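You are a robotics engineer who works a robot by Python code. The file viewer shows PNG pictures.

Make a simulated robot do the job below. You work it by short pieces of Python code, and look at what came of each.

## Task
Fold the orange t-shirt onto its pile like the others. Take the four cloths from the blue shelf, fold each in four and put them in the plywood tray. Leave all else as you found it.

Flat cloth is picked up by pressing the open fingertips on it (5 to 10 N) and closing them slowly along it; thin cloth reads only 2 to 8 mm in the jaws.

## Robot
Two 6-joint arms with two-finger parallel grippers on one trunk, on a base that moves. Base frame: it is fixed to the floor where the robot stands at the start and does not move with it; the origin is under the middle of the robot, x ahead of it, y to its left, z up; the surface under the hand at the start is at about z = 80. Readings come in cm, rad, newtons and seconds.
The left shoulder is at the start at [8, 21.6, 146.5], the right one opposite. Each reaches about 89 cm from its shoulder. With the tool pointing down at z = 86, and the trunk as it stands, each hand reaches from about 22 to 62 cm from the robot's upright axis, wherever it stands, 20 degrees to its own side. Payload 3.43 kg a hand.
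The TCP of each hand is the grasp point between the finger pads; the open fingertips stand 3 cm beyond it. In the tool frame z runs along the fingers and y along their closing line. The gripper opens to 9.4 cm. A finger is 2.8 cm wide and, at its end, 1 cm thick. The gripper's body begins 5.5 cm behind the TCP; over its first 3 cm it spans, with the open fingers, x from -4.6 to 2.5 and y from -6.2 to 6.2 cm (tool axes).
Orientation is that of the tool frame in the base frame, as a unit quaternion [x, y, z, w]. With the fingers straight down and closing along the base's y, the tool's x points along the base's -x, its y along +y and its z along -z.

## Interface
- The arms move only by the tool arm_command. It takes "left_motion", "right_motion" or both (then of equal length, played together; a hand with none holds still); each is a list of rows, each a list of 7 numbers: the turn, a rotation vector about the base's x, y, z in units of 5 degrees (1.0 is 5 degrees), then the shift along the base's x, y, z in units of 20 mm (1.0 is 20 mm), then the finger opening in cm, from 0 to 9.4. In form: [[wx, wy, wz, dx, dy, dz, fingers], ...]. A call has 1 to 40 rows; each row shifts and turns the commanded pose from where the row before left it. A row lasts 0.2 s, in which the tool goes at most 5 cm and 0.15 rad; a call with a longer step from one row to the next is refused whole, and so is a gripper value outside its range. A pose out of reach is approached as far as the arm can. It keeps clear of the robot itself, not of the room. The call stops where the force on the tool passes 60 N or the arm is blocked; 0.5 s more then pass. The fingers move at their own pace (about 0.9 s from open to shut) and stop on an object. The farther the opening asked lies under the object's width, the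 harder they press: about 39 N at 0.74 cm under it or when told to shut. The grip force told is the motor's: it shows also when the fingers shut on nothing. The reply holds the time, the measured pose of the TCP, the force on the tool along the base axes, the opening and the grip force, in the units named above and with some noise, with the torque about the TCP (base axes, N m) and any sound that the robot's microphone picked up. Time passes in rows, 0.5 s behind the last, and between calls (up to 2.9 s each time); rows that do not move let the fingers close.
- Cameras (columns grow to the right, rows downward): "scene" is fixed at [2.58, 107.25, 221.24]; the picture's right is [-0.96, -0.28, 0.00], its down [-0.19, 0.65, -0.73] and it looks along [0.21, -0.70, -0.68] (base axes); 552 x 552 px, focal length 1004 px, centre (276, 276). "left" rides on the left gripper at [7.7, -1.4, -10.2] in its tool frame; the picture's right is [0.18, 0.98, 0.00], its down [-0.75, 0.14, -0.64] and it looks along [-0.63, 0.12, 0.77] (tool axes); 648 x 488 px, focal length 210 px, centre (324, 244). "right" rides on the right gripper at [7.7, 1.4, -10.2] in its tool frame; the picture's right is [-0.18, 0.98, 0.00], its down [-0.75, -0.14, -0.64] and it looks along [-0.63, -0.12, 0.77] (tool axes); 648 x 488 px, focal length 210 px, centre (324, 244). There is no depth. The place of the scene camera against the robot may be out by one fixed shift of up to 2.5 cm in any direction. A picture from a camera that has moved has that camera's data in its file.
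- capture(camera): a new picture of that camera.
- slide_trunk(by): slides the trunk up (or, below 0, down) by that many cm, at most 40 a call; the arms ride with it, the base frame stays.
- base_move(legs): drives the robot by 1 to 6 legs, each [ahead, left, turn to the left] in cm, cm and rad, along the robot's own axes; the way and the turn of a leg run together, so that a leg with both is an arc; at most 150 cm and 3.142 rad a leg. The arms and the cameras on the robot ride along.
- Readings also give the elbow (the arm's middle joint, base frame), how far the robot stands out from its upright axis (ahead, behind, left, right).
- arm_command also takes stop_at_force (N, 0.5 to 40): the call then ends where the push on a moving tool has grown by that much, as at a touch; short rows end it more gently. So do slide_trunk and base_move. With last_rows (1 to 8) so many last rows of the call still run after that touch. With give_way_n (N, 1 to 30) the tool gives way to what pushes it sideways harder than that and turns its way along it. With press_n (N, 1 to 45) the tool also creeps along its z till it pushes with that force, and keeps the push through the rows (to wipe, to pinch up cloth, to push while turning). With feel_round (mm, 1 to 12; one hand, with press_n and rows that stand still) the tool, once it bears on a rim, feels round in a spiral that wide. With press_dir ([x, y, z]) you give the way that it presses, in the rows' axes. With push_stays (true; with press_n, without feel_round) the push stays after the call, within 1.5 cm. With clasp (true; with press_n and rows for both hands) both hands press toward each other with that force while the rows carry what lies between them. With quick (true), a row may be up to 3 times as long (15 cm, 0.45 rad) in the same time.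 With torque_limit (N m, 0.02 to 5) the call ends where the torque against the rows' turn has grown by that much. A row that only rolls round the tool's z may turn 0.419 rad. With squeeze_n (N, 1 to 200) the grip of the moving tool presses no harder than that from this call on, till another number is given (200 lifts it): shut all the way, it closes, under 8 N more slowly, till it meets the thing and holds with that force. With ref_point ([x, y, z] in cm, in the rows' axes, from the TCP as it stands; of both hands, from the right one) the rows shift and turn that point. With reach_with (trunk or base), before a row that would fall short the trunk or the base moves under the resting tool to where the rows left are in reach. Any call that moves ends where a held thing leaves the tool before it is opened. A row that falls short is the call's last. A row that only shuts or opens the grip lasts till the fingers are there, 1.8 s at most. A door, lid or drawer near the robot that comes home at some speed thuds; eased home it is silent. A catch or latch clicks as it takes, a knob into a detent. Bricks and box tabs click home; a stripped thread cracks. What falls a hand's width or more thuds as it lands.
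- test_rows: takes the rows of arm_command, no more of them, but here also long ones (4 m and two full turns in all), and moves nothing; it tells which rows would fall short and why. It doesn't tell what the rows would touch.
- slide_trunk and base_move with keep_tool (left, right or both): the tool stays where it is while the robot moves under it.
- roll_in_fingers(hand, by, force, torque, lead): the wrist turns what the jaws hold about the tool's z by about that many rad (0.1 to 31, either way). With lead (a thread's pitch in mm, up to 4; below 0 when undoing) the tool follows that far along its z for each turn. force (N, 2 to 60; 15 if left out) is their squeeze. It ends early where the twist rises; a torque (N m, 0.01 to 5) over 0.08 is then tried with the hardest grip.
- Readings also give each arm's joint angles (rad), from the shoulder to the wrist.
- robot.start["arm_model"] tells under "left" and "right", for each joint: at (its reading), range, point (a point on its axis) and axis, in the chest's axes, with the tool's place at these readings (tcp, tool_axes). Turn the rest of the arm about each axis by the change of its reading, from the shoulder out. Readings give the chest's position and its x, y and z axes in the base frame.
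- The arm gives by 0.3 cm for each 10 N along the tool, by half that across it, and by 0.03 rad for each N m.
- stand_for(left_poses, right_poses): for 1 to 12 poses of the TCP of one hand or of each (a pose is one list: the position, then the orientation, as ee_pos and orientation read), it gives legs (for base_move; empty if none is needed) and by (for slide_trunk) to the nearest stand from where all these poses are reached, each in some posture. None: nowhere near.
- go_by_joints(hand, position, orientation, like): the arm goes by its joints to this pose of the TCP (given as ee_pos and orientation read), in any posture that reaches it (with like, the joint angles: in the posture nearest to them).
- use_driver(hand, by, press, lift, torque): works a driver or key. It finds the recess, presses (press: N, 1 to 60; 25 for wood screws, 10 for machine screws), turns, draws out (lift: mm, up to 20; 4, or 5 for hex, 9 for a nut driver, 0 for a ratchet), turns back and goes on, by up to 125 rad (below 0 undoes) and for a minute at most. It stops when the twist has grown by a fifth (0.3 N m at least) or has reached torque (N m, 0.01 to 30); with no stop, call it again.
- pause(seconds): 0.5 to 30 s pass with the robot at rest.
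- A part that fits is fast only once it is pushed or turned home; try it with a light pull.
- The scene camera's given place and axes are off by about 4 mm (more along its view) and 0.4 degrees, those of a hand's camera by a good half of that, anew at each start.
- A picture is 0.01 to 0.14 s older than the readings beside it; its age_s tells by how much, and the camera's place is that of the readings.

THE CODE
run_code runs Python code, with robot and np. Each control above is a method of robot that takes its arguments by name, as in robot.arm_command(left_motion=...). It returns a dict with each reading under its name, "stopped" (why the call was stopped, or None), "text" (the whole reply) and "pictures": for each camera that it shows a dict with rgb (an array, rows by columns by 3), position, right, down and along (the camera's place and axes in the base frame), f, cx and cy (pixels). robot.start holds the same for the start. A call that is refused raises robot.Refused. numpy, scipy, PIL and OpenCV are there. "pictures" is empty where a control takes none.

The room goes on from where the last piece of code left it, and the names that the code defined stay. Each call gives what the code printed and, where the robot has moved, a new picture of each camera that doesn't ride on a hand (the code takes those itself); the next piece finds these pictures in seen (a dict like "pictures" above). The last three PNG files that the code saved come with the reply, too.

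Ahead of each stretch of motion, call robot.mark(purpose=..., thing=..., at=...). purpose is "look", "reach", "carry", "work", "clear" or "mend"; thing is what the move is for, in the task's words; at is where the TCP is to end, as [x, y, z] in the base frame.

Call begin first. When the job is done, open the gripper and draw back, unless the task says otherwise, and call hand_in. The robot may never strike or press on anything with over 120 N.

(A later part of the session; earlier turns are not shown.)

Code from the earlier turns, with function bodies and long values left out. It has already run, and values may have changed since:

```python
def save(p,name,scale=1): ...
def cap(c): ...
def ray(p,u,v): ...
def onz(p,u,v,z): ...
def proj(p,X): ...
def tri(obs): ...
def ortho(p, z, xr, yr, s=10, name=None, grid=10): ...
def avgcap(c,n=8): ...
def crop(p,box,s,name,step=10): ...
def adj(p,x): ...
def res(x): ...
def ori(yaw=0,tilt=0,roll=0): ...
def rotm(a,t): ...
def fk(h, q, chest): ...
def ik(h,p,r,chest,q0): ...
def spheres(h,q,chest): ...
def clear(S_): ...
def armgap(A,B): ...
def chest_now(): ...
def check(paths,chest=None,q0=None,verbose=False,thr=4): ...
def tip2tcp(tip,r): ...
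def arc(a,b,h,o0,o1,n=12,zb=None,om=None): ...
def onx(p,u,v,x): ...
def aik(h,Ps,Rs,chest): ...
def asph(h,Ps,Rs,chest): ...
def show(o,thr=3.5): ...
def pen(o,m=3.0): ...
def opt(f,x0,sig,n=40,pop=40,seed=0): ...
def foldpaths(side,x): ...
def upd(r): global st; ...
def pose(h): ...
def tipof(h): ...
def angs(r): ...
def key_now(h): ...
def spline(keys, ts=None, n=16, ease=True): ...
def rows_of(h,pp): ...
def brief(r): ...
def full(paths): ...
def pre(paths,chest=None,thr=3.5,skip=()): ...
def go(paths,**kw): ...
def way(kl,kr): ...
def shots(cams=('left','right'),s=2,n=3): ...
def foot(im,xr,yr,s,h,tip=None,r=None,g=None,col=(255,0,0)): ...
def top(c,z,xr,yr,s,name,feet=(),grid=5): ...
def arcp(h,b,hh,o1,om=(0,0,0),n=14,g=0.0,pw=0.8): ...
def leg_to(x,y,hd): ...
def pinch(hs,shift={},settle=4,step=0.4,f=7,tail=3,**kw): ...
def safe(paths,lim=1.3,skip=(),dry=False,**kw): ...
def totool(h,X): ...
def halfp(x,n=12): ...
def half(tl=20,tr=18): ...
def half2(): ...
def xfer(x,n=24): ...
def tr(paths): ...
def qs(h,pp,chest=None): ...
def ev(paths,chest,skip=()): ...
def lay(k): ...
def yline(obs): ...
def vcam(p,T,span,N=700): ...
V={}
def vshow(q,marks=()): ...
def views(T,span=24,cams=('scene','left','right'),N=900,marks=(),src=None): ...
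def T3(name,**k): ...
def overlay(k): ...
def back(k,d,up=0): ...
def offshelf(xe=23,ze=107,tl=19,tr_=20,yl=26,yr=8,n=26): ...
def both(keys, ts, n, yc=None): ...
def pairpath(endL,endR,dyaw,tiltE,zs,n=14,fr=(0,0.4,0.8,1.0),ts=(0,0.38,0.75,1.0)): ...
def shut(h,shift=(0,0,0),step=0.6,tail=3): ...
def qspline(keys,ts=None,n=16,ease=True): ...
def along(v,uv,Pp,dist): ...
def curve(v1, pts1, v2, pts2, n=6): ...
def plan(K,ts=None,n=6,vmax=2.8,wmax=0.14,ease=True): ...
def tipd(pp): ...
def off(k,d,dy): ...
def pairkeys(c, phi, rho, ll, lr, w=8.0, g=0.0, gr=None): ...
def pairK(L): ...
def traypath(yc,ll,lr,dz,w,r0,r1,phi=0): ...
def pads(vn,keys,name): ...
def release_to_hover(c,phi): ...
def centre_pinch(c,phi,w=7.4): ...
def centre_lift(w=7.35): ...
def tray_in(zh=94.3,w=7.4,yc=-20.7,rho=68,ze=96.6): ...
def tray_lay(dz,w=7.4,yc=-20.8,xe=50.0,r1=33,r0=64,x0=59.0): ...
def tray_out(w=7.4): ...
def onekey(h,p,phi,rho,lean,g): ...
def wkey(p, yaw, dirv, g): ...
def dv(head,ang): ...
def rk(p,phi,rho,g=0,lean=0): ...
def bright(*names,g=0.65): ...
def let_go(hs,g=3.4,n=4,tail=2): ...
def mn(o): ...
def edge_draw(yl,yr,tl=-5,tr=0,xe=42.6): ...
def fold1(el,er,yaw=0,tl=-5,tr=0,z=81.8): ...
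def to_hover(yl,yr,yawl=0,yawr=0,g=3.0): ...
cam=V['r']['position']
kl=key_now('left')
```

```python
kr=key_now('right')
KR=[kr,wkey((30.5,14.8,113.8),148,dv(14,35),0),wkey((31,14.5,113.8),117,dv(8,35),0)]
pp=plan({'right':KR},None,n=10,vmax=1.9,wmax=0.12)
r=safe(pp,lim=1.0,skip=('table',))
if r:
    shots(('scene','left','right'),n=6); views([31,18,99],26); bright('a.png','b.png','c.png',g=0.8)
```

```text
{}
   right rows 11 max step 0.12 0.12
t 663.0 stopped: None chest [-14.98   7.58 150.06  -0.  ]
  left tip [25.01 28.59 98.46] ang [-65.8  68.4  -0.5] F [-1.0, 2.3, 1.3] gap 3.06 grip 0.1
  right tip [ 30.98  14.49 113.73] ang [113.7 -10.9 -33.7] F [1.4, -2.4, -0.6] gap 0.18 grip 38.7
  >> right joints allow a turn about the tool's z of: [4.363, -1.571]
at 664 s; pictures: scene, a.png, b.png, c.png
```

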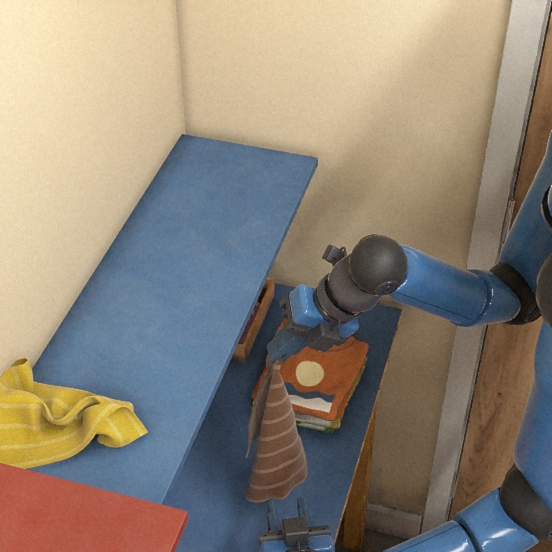

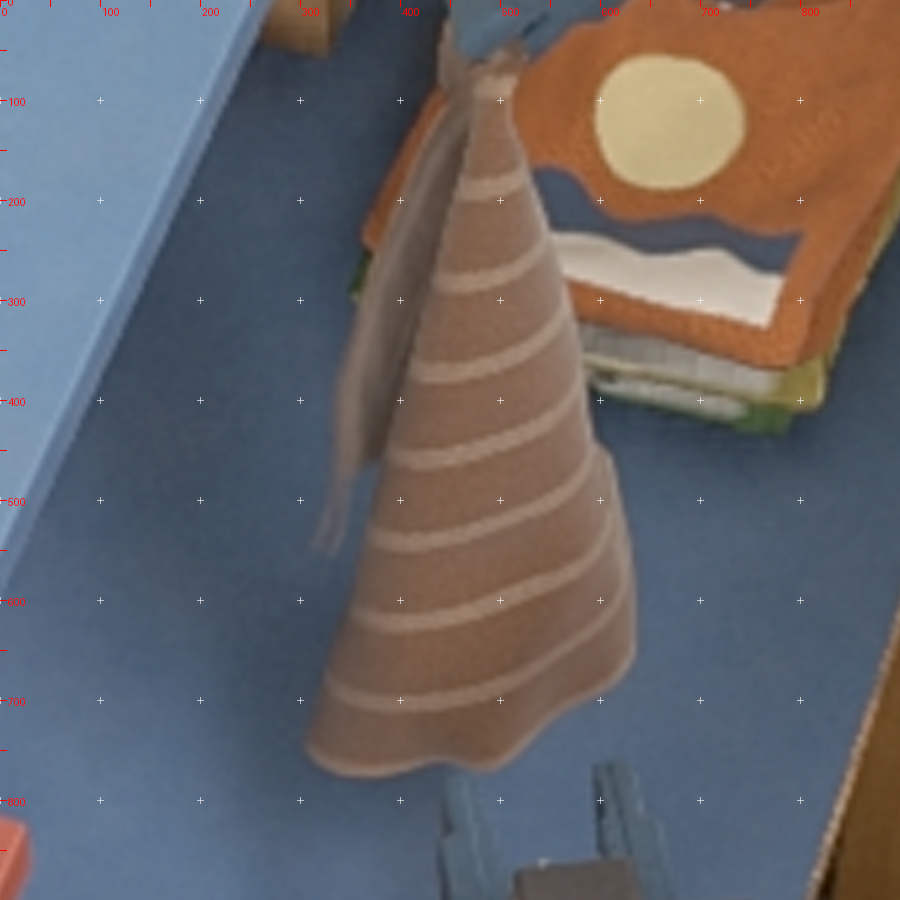

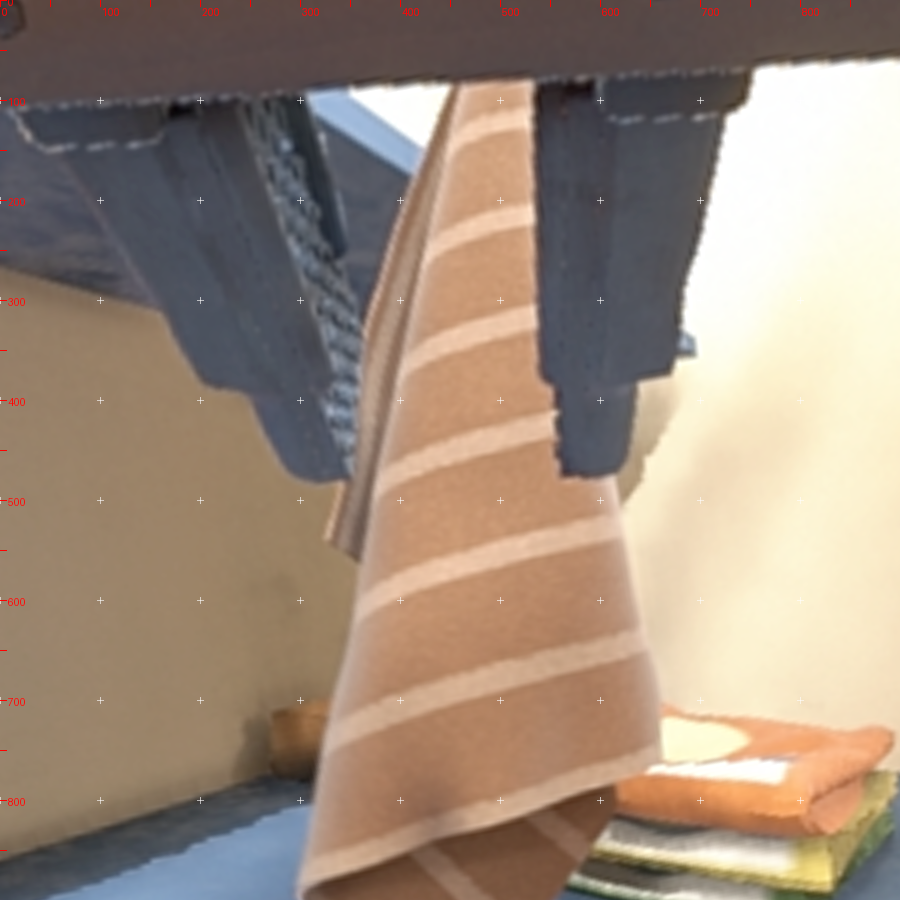

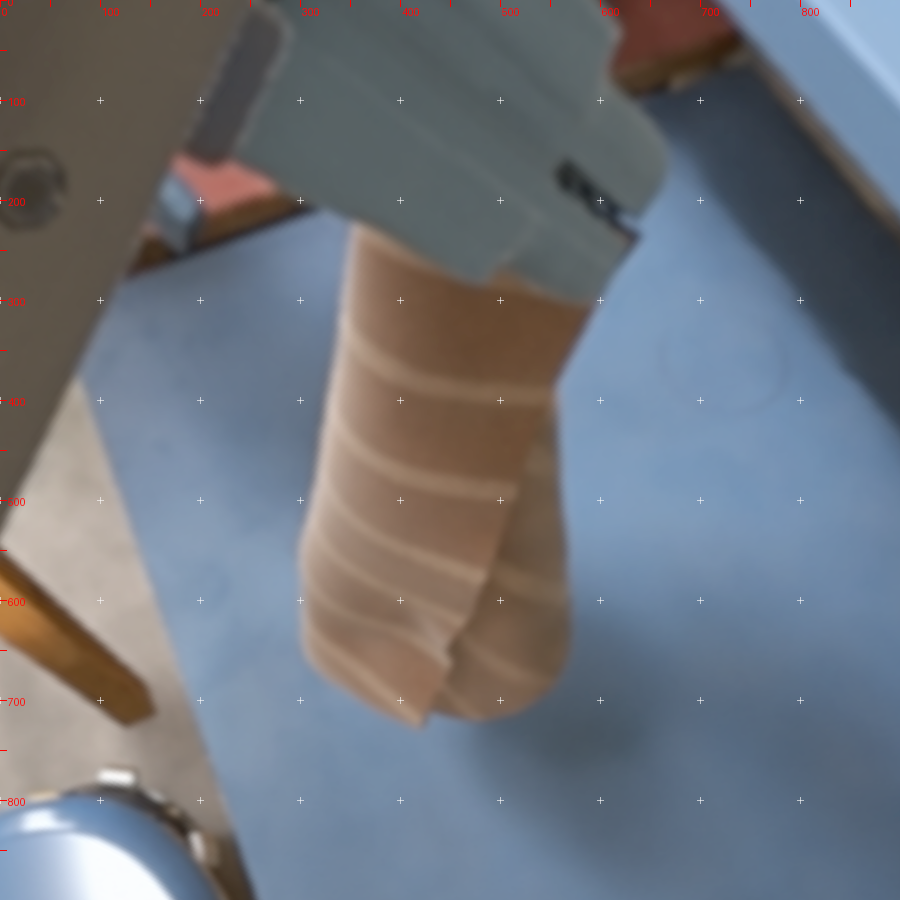

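```python
shots(('scene','left','right'),n=10); views([33,19,98],14,('scene','left')); bright('a.png','b.png',g=0.8)
```

```text
at 666 s; pictures: right.png, a.png, b.png
```

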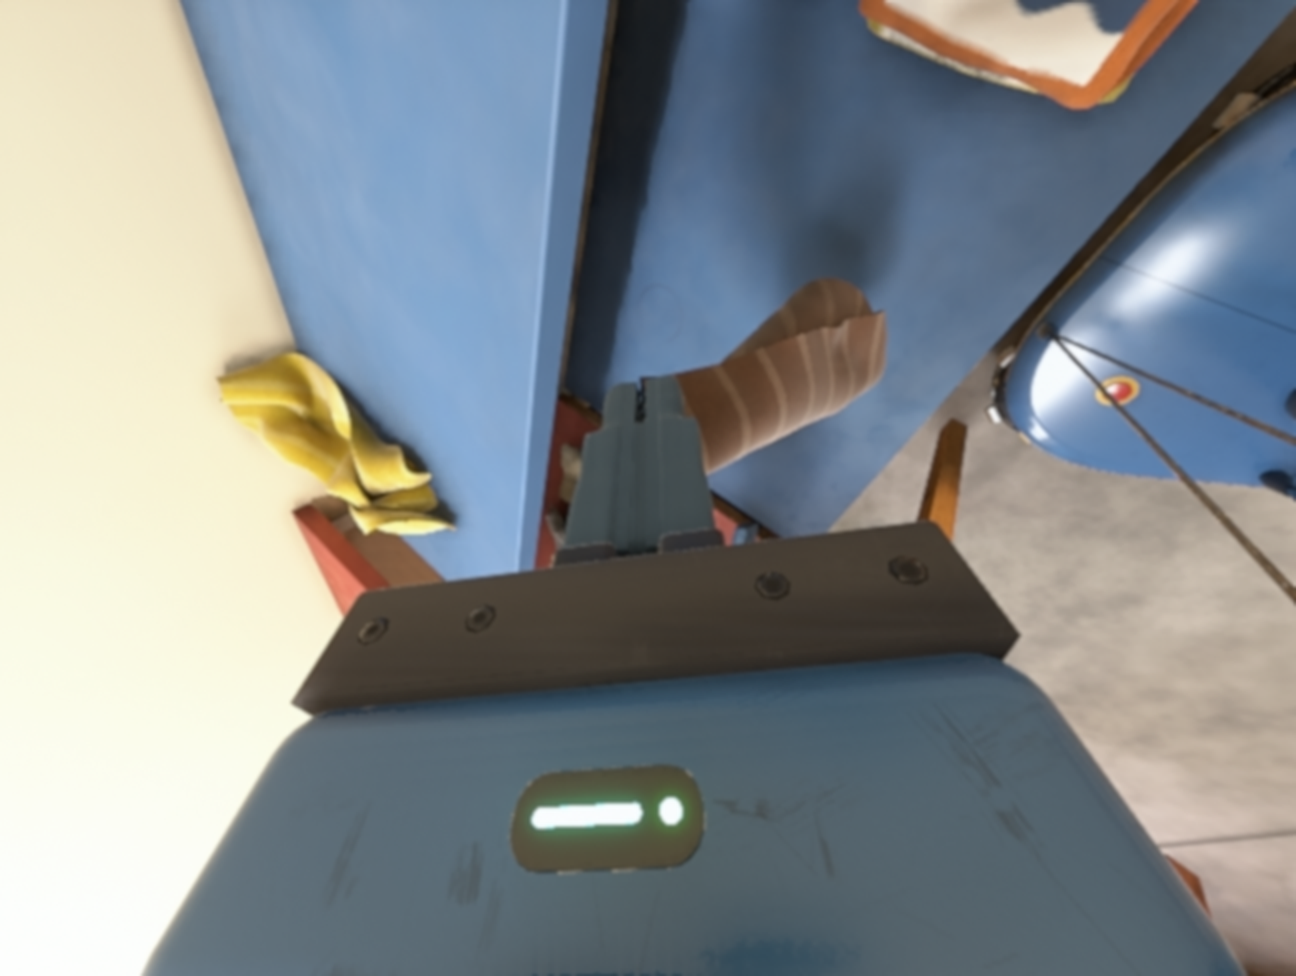

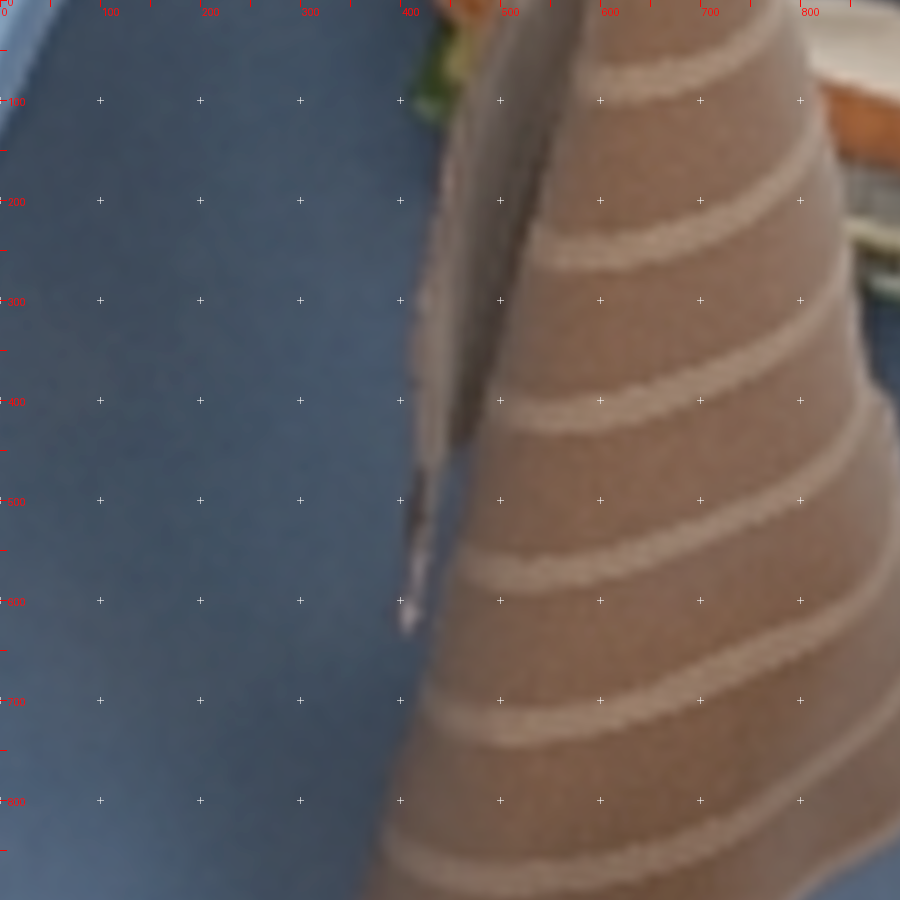

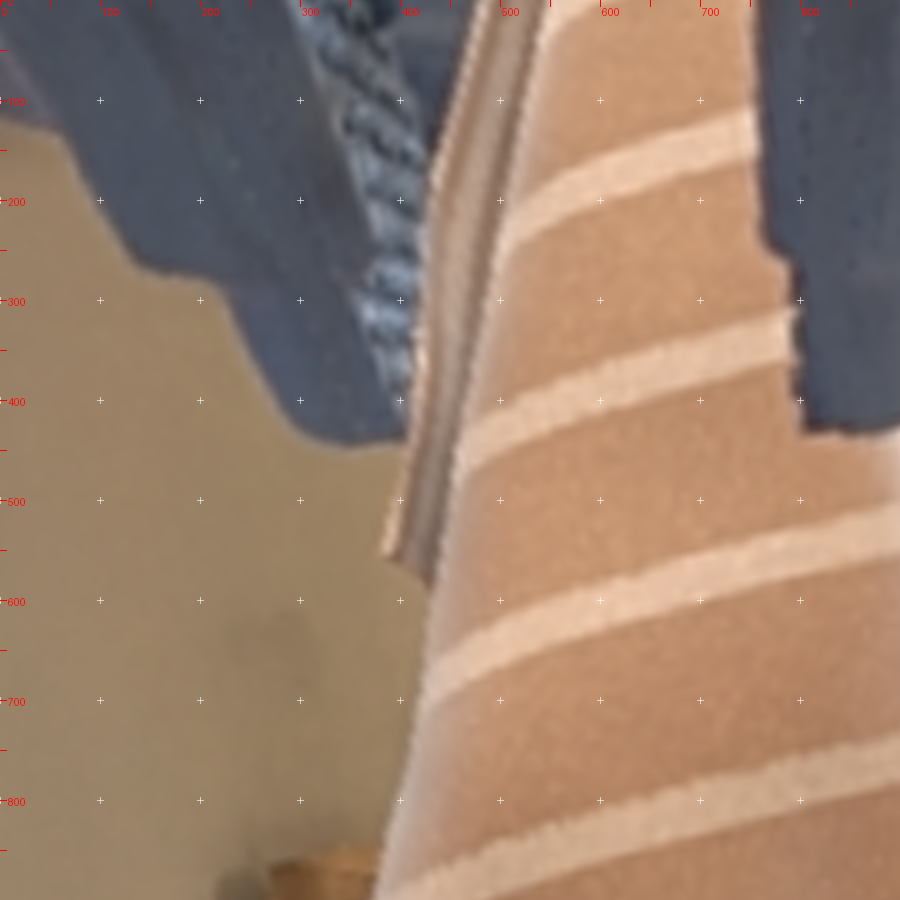

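```python
S=T3('S',s=(408,634),l=(382,557))
print('held hem'); curve(V['l'],[(382,557),(400,470),(414,350),(425,220),(445,110),(478,0)],V['s'],[(408,634),(418,570),(420,470),(412,380),(425,270),(448,150),(480,50)],n=6)
print('cone stripes'); 
for s_,l_ in [((455,560),(425,700)),((490,405),(458,460)),((425,705),(385,900))]: T3(' ',s=s_,l=l_)
for s_,l_ in [((490,405),(425,700)),((535,240),(458,460))]: T3(' alt',s=s_,l=l_)
print(V['l']['position'],V['s']['position'])
```

```text
S [32.79 21.29 96.3 ] [[8.0, -3.1], [-9.1, 2.0]]
held hem
   [382. 557.] [414. 597.] [33.04 20.71 96.33] 1.8
   [403. 446.] [419. 500.] [33.14 20.08 98.01] 0.4
   [415. 333.] [413. 372.] [33.57 19.12 99.86] 0.8
   [425. 220.] [422. 298.] [ 33.45  19.04 101.66] 0.4
   [445. 109.] [437. 209.] [ 33.3   18.71 103.49] 1.5
   [478.   0.] [464. 100.] [ 33.09  18.06 105.4 ] 0.5
cone stripes
  [33.41 18.51 94.17] [[-19.7, 7.7], [20.8, -4.7]]
  [32.98 18.17 97.96] [[-21.9, 7.3], [22.1, -4.5]]
  [33.64 19.29 91.16] [[-18.1, 8.2], [20.2, -5.4]]
 alt [34.4  15.87 94.13] [[-60.7, 24.1], [59.0, -14.2]]
 alt [33.84 15.57 98.28] [[-66.5, 22.5], [62.0, -13.2]]
[17.62 41.86 96.18] [  3.17907981 108.31692177 219.90017081]
at 666 s; pictures: none, as the robot has not moved
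```

```python
kl=key_now('left')
G=[33.9,18.75,97.65,-75,70,0,2.3]
pre_=back(G,5.5)
pp=plan({'left':[kl,[29.5,27.3,99.4,-71,69,0,2.7],pre_]},None,n=6,vmax=2.2,wmax=0.14)
robot.mark(purpose='reach',thing='brown cloth',at=[33.2,21.5,98.7])
r=safe(pp,lim=1.0,skip=('table',))
if r:
    shots(('scene','left','right'),n=8); views([33.2,20.5,98],12,('scene','left')); pads('s',[key_now('left'),G],'a.png'); pads('l',[G],'b.png'); bright('a.png','b.png',g=0.75)
```

```text
{'r:in:joint': (3.5, 0, 'j1')}
   left rows 6 max step 1.95 0.034
t 667.8 stopped: None chest [-14.97   7.55 150.06  -0.  ]
  left tip [32.58 23.65 99.54] ang [-74.8  69.6  -0.1] F [-2.9, 1.5, 0.4] gap 2.37 grip 0.1
  right tip [ 31.    14.49 113.76] ang [113.8 -10.9 -33.7] F [1.3, -2.5, -0.8] gap 0.18 grip 38.8
  >> left joints allow a turn about the tool's z of: [1.222, -4.712]
at 668 s; pictures: scene, right.png, a.png, b.png
```

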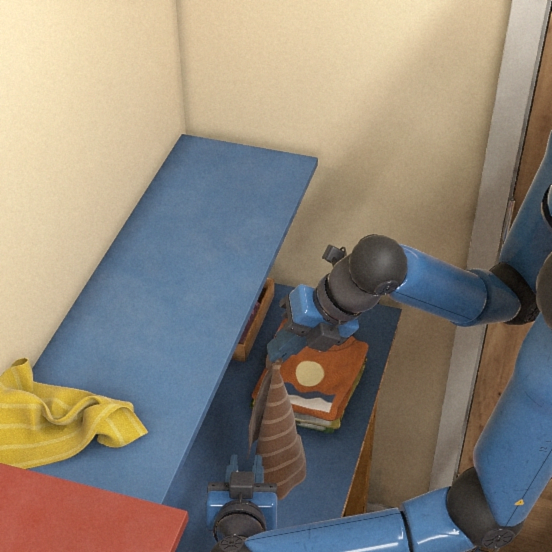

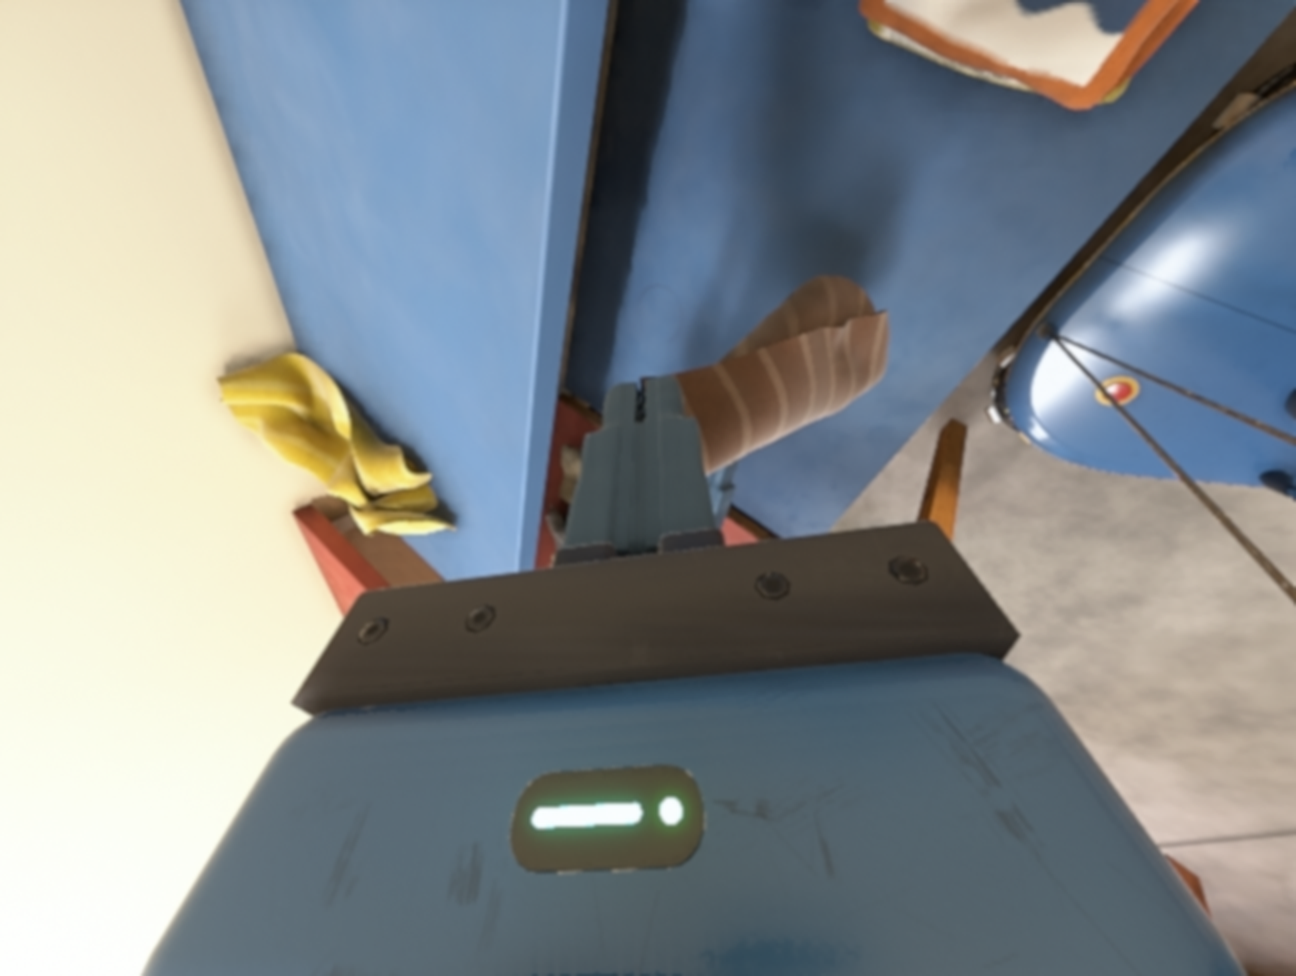

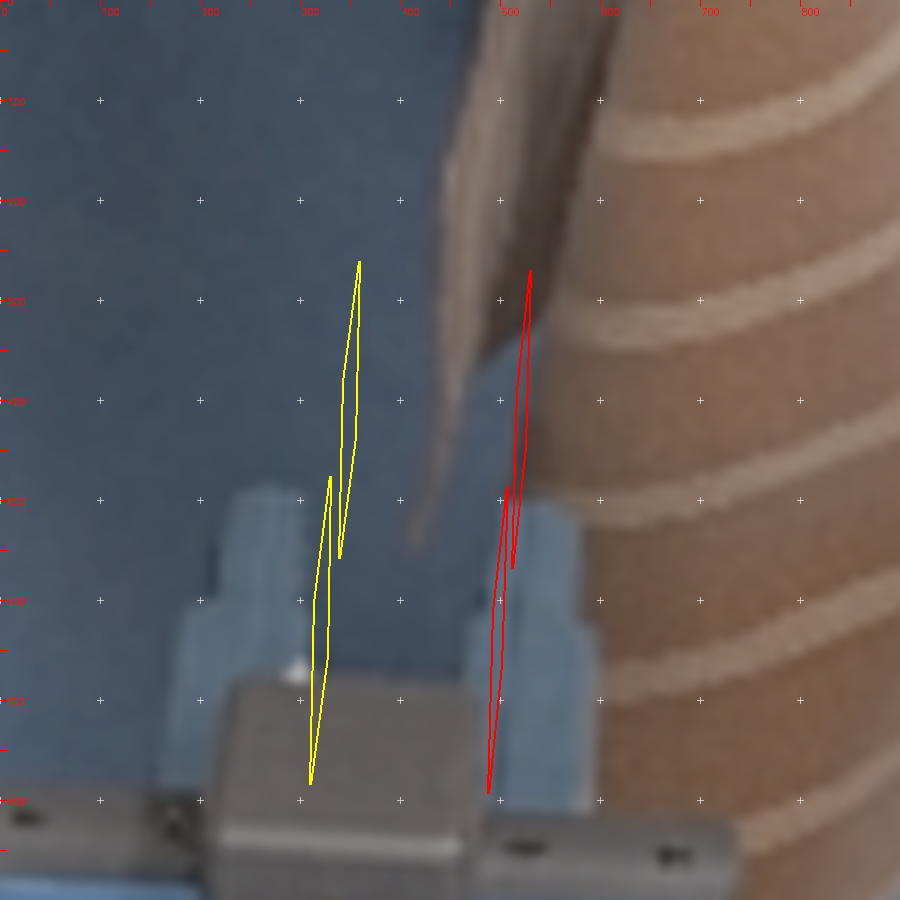

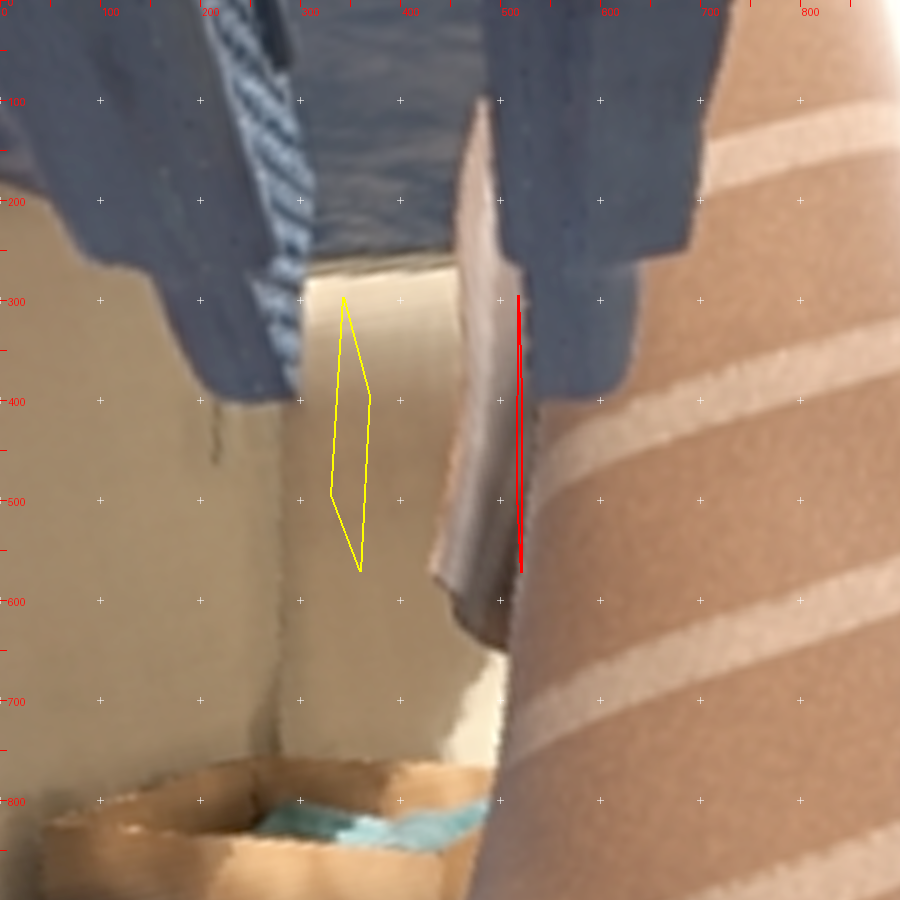

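```python
S=T3('S',s=(414,550),l=(432,573))
kl=key_now('left')
G=[34.2,18.75,97.55,-75,70,0,2.3]
pp=plan({'left':[kl,back(G,3),G]},None,n=6,vmax=1.4,wmax=0.14)
r=safe(pp,lim=1.0,skip=('table',))
if r:
    shots(('scene','left'),n=6); views([33.6,19.8,97.8],10,('scene','left')); bright('a.png','b.png',g=0.75)
```

```text
S [33.39 21.04 96.38] [[9.3, -0.1], [-9.6, 0.1]]
{'r:in:joint': (3.5, 0, 'j1')}
   left rows 6 max step 1.21 0.003
t 669.5 stopped: None chest [-14.98   7.56 150.06  -0.  ]
  left tip [34.18 18.82 97.56] ang [-75.   70.1   0.1] F [-3.1, 2.9, 2.1] gap 2.37 grip 0.1
  right tip [ 30.99  14.5  113.76] ang [113.8 -10.9 -33.7] F [1.3, -2.6, -0.9] gap 0.18 grip 39.1
  >> left joints allow a turn about the tool's z of: [1.222, -4.712]
at 670 s; pictures: scene, left.png, a.png, b.png
```

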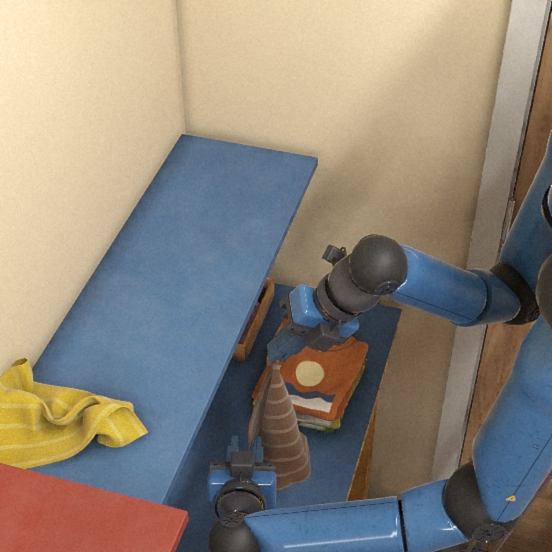

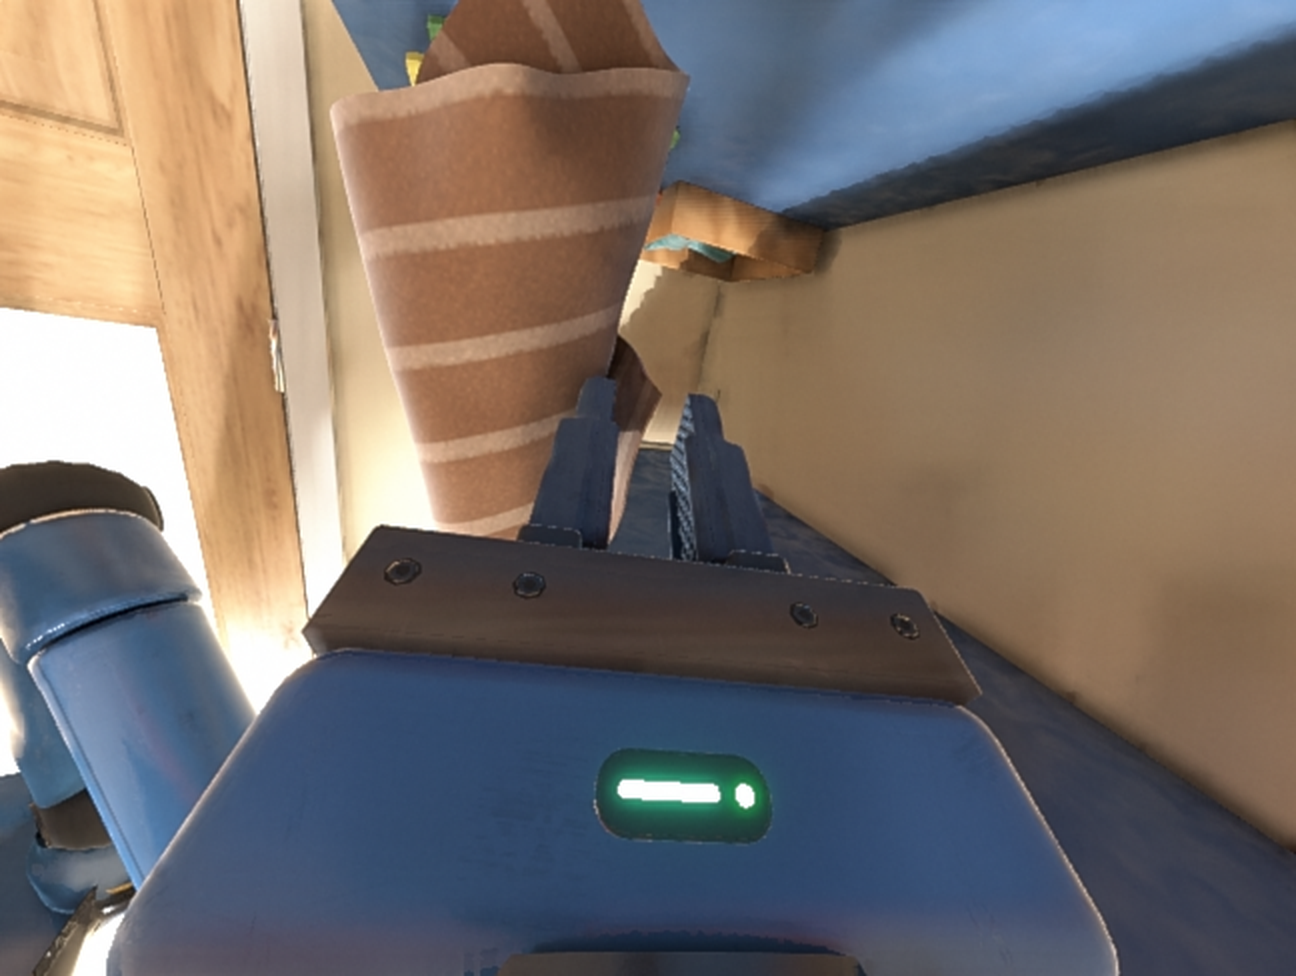

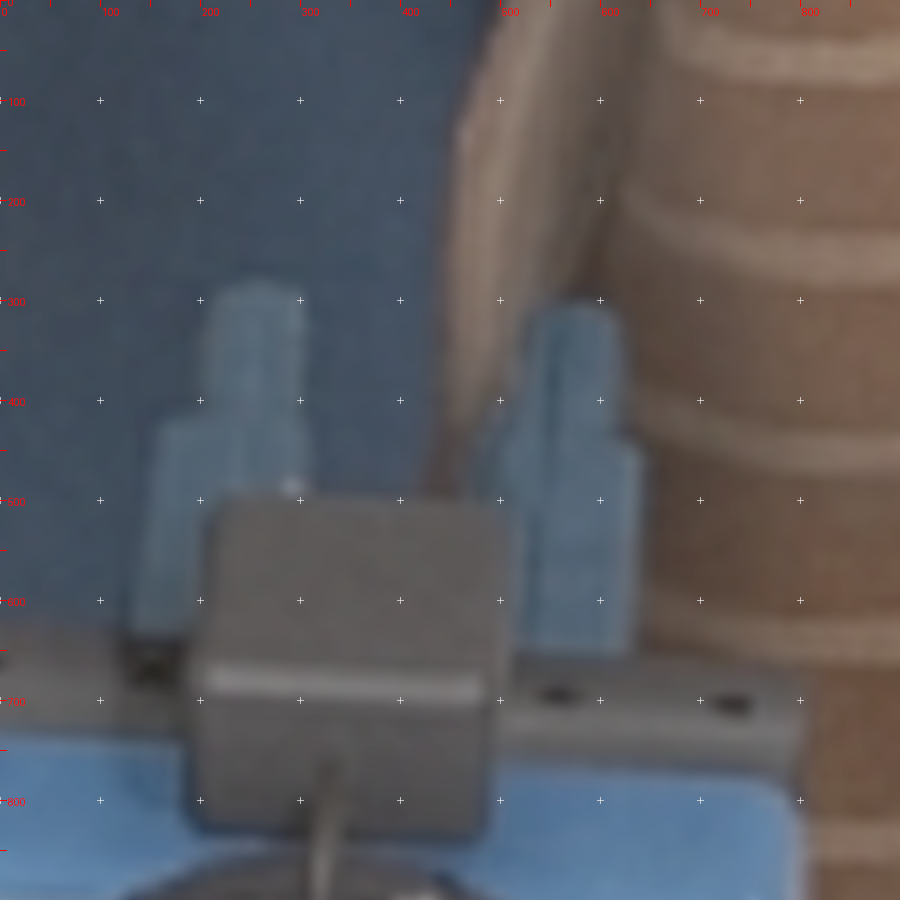

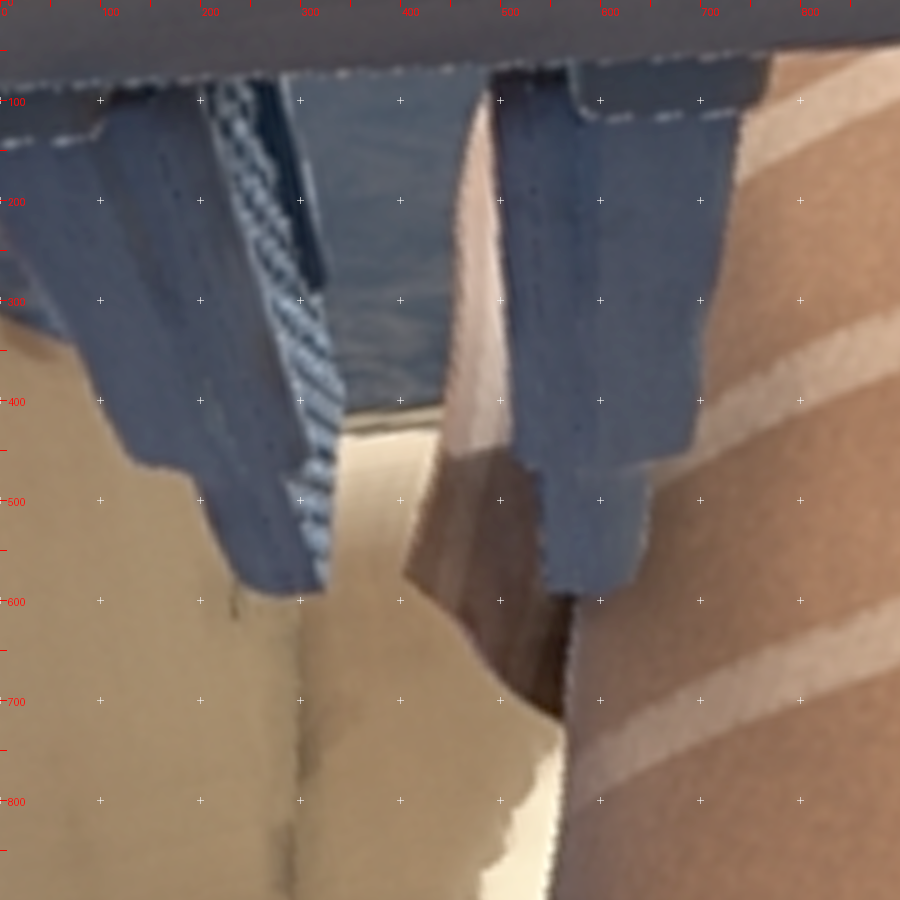

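```python
hold=tipof('right'); Ld=np.linalg.norm(S-hold)
d=ray(V['l'],403,575); p0=V['l']['position']; Rl=pose('left')[1]; t0=tipof('left')
for t in np.arange(11,17.1,0.5):
    X=p0+t*d; print(t,X.round(2),round(np.linalg.norm(X-hold)-Ld,2),Rl.inv().apply(X-t0).round(2),proj(V['s'],X).round())
```

```text
11.0 [32.93 22.85 96.04] 0.95 [ 2.86 -0.15 -3.45] [418. 769.]
11.5 [33.11 22.39 96.1 ] 0.73 [ 2.64 -0.09 -3.  ] [416. 729.]
12.0 [33.3  21.93 96.16] 0.51 [ 2.41 -0.04 -2.56] [413. 690.]
12.5 [33.48 21.46 96.22] 0.31 [ 2.19  0.02 -2.12] [411. 651.]
13.0 [33.67 21.   96.28] 0.12 [ 1.97  0.08 -1.67] [409. 613.]
13.5 [33.85 20.54 96.34] -0.06 [ 1.75  0.14 -1.23] [407. 574.]
14.0 [34.04 20.08 96.39] -0.23 [ 1.52  0.2  -0.79] [405. 535.]
14.5 [34.22 19.62 96.45] -0.39 [ 1.3   0.25 -0.34] [403. 497.]
15.0 [34.41 19.16 96.51] -0.54 [1.08 0.31 0.1 ] [401. 459.]
15.5 [34.59 18.7  96.57] -0.67 [0.85 0.37 0.55] [398. 420.]
16.0 [34.78 18.24 96.63] -0.79 [0.63 0.43 0.99] [396. 382.]
16.5 [34.96 17.78 96.69] -0.89 [0.41 0.49 1.43] [394. 344.]
17.0 [35.15 17.32 96.74] -0.99 [0.19 0.54 1.88] [392. 307.]
at 670 s; pictures: none, as the robot has not moved
```

```python
Rl=pose('left')[1]
r=shut('left',shift=Rl.apply([-0.1,0.1,0.45]),step=0.5)
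shots(('scene','left'),n=6); views([33.9,19.3,97.8],10,('scene','left')); bright('a.png','b.png',g=0.75)
```

```text
t 671.3 stopped: None chest [-14.98   7.57 150.06  -0.  ]
  left tip [34.35 18.36 97.48] ang [-75.   70.1   0.1] F [-1.8, 2.6, 1.9] gap 0.18 grip 38.9
  right tip [ 31.    14.5  113.75] ang [113.8 -10.9 -33.7] F [1.3, -2.5, -0.9] gap 0.18 grip 39.3
  >> left joints allow a turn about the tool's z of: [1.222, -4.712]
at 672 s; pictures: scene, left.png, a.png, b.png
```

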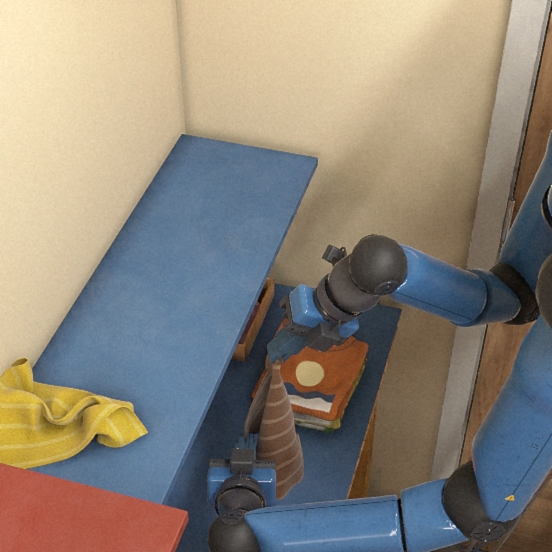

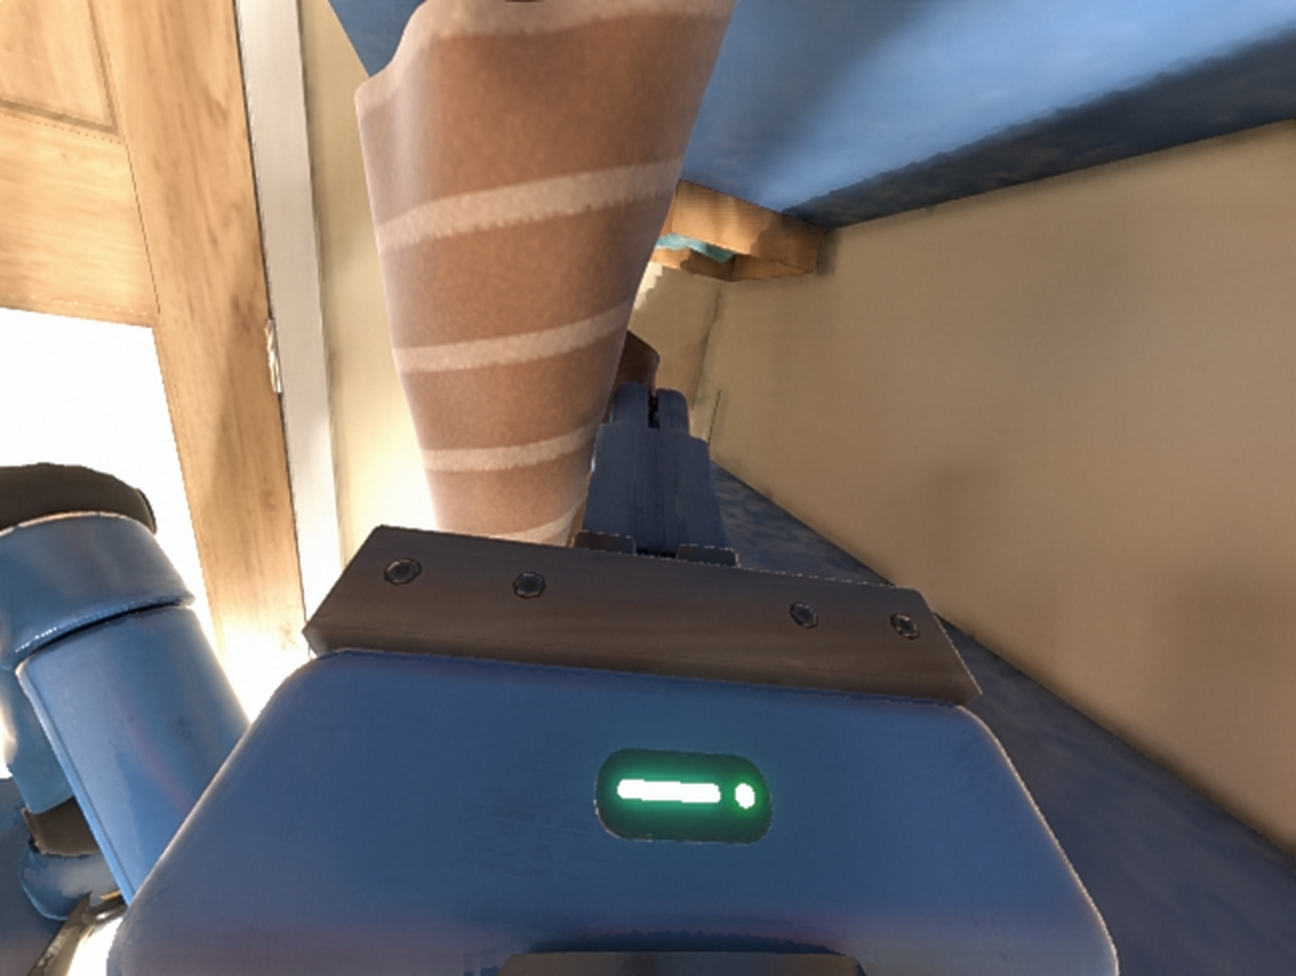

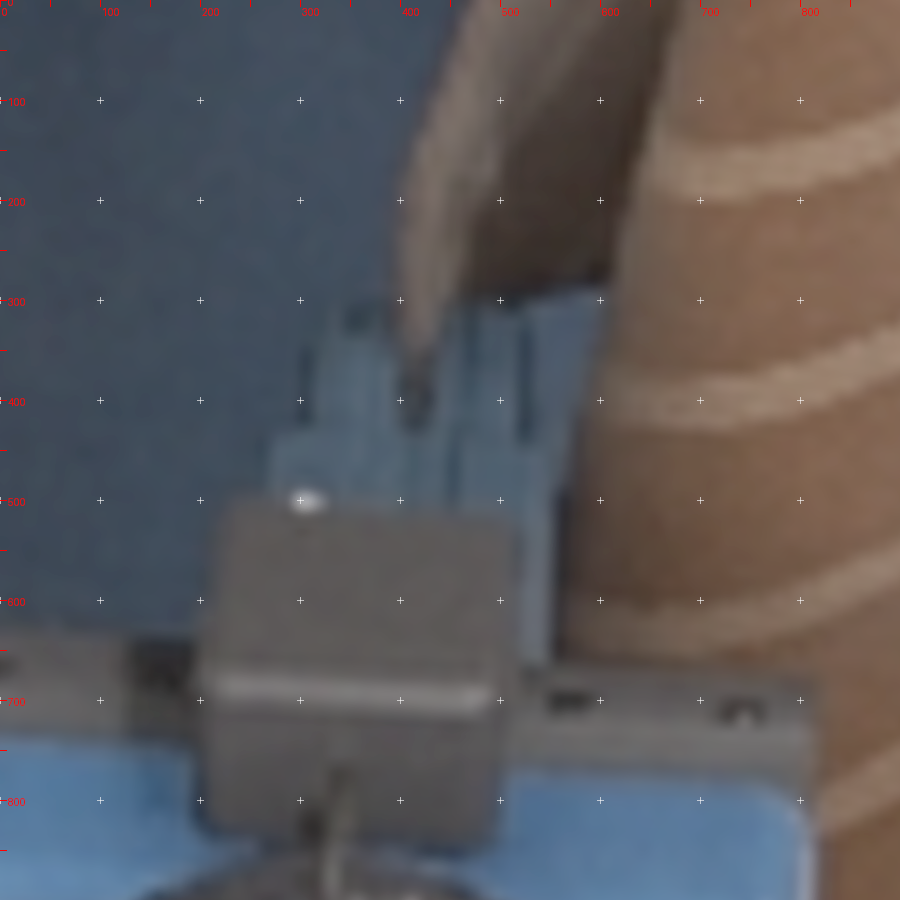

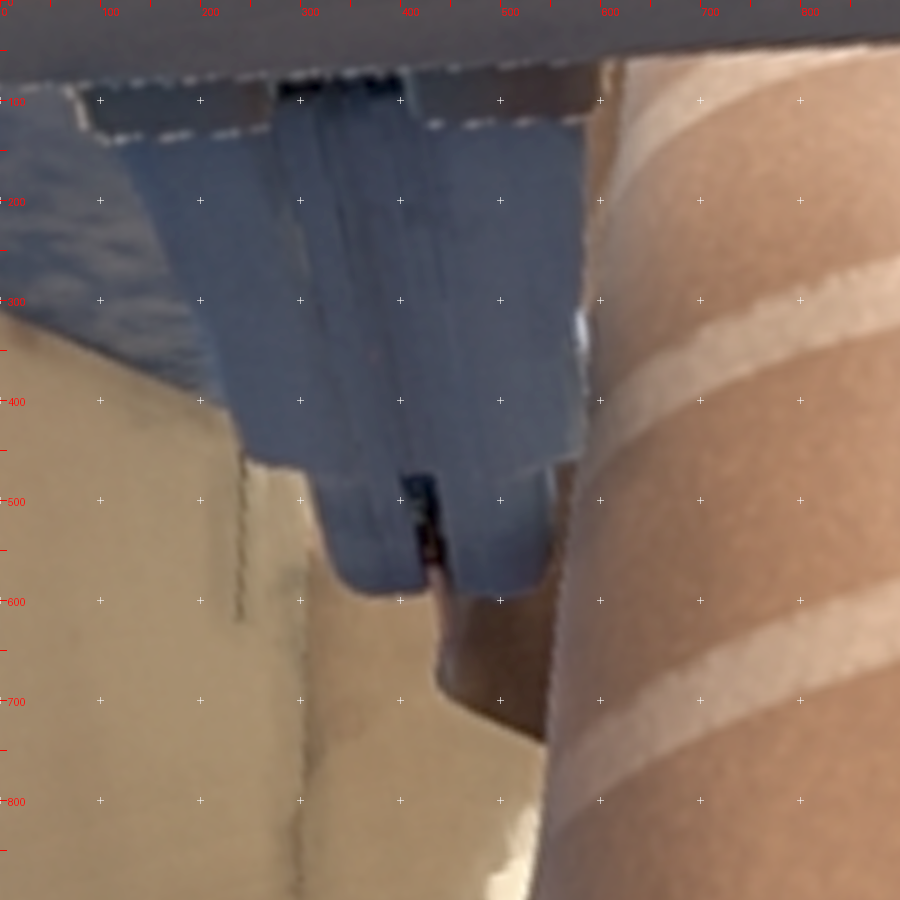

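```python
kl,kr=key_now('left'),key_now('right')
KL=[kl,[30,24.3,100.5,-82,38,12,0],[21,27.2,108,-90,-3,27,0]]
KR=[kr,[26.5,11,110.8,102,-6,-30,0],[21,8.4,108,90,-3,-27,0]]
pp=plan({'left':KL,'right':KR},None,n=12,vmax=2.6,wmax=0.14)
print(tipd(pp))
robot.mark(purpose='work',thing='brown cloth',at=[19.6,27.1,110.7])
r=safe(pp,lim=1.0,skip=('table',))
if r:
    shots(('scene','left','right'),n=6); views([22,17.8,100],32); bright('a.png',g=0.7)
```

```text
[17.1, 17.0, 16.9, 16.9, 16.9, 17.0, 17.1, 17.3, 17.4, 17.6, 17.9, 18.2, 18.5, 18.8]
{'l:joint': (0.5, 13, 'j4'), 'r:joint': (2.2, 13, 'j6'), 'r:in:joint': (1.3, 13, 'j1')}
   left rows 13 max step 2.23 0.137
   right rows 13 max step 1.25 0.047
t 675.3 stopped: None chest [-14.96   7.57 150.06  -0.  ]
  left tip [ 21.04  27.27 108.03] ang [-90.2  -2.7  26.7] F [-0.9, 0.8, -0.7] gap 0.18 grip 39.0
  right tip [ 21.04   8.38 108.01] ang [ 89.7  -2.9 -26.8] F [2.7, -1.0, -0.5] gap 0.18 grip 38.4
  >> left joints allow a turn about the tool's z of: [1.396, -4.363]
  >> right joints allow a turn about the tool's z of: [3.84, -2.094]
at 677 s; pictures: scene, b.png, c.png, a.png
```

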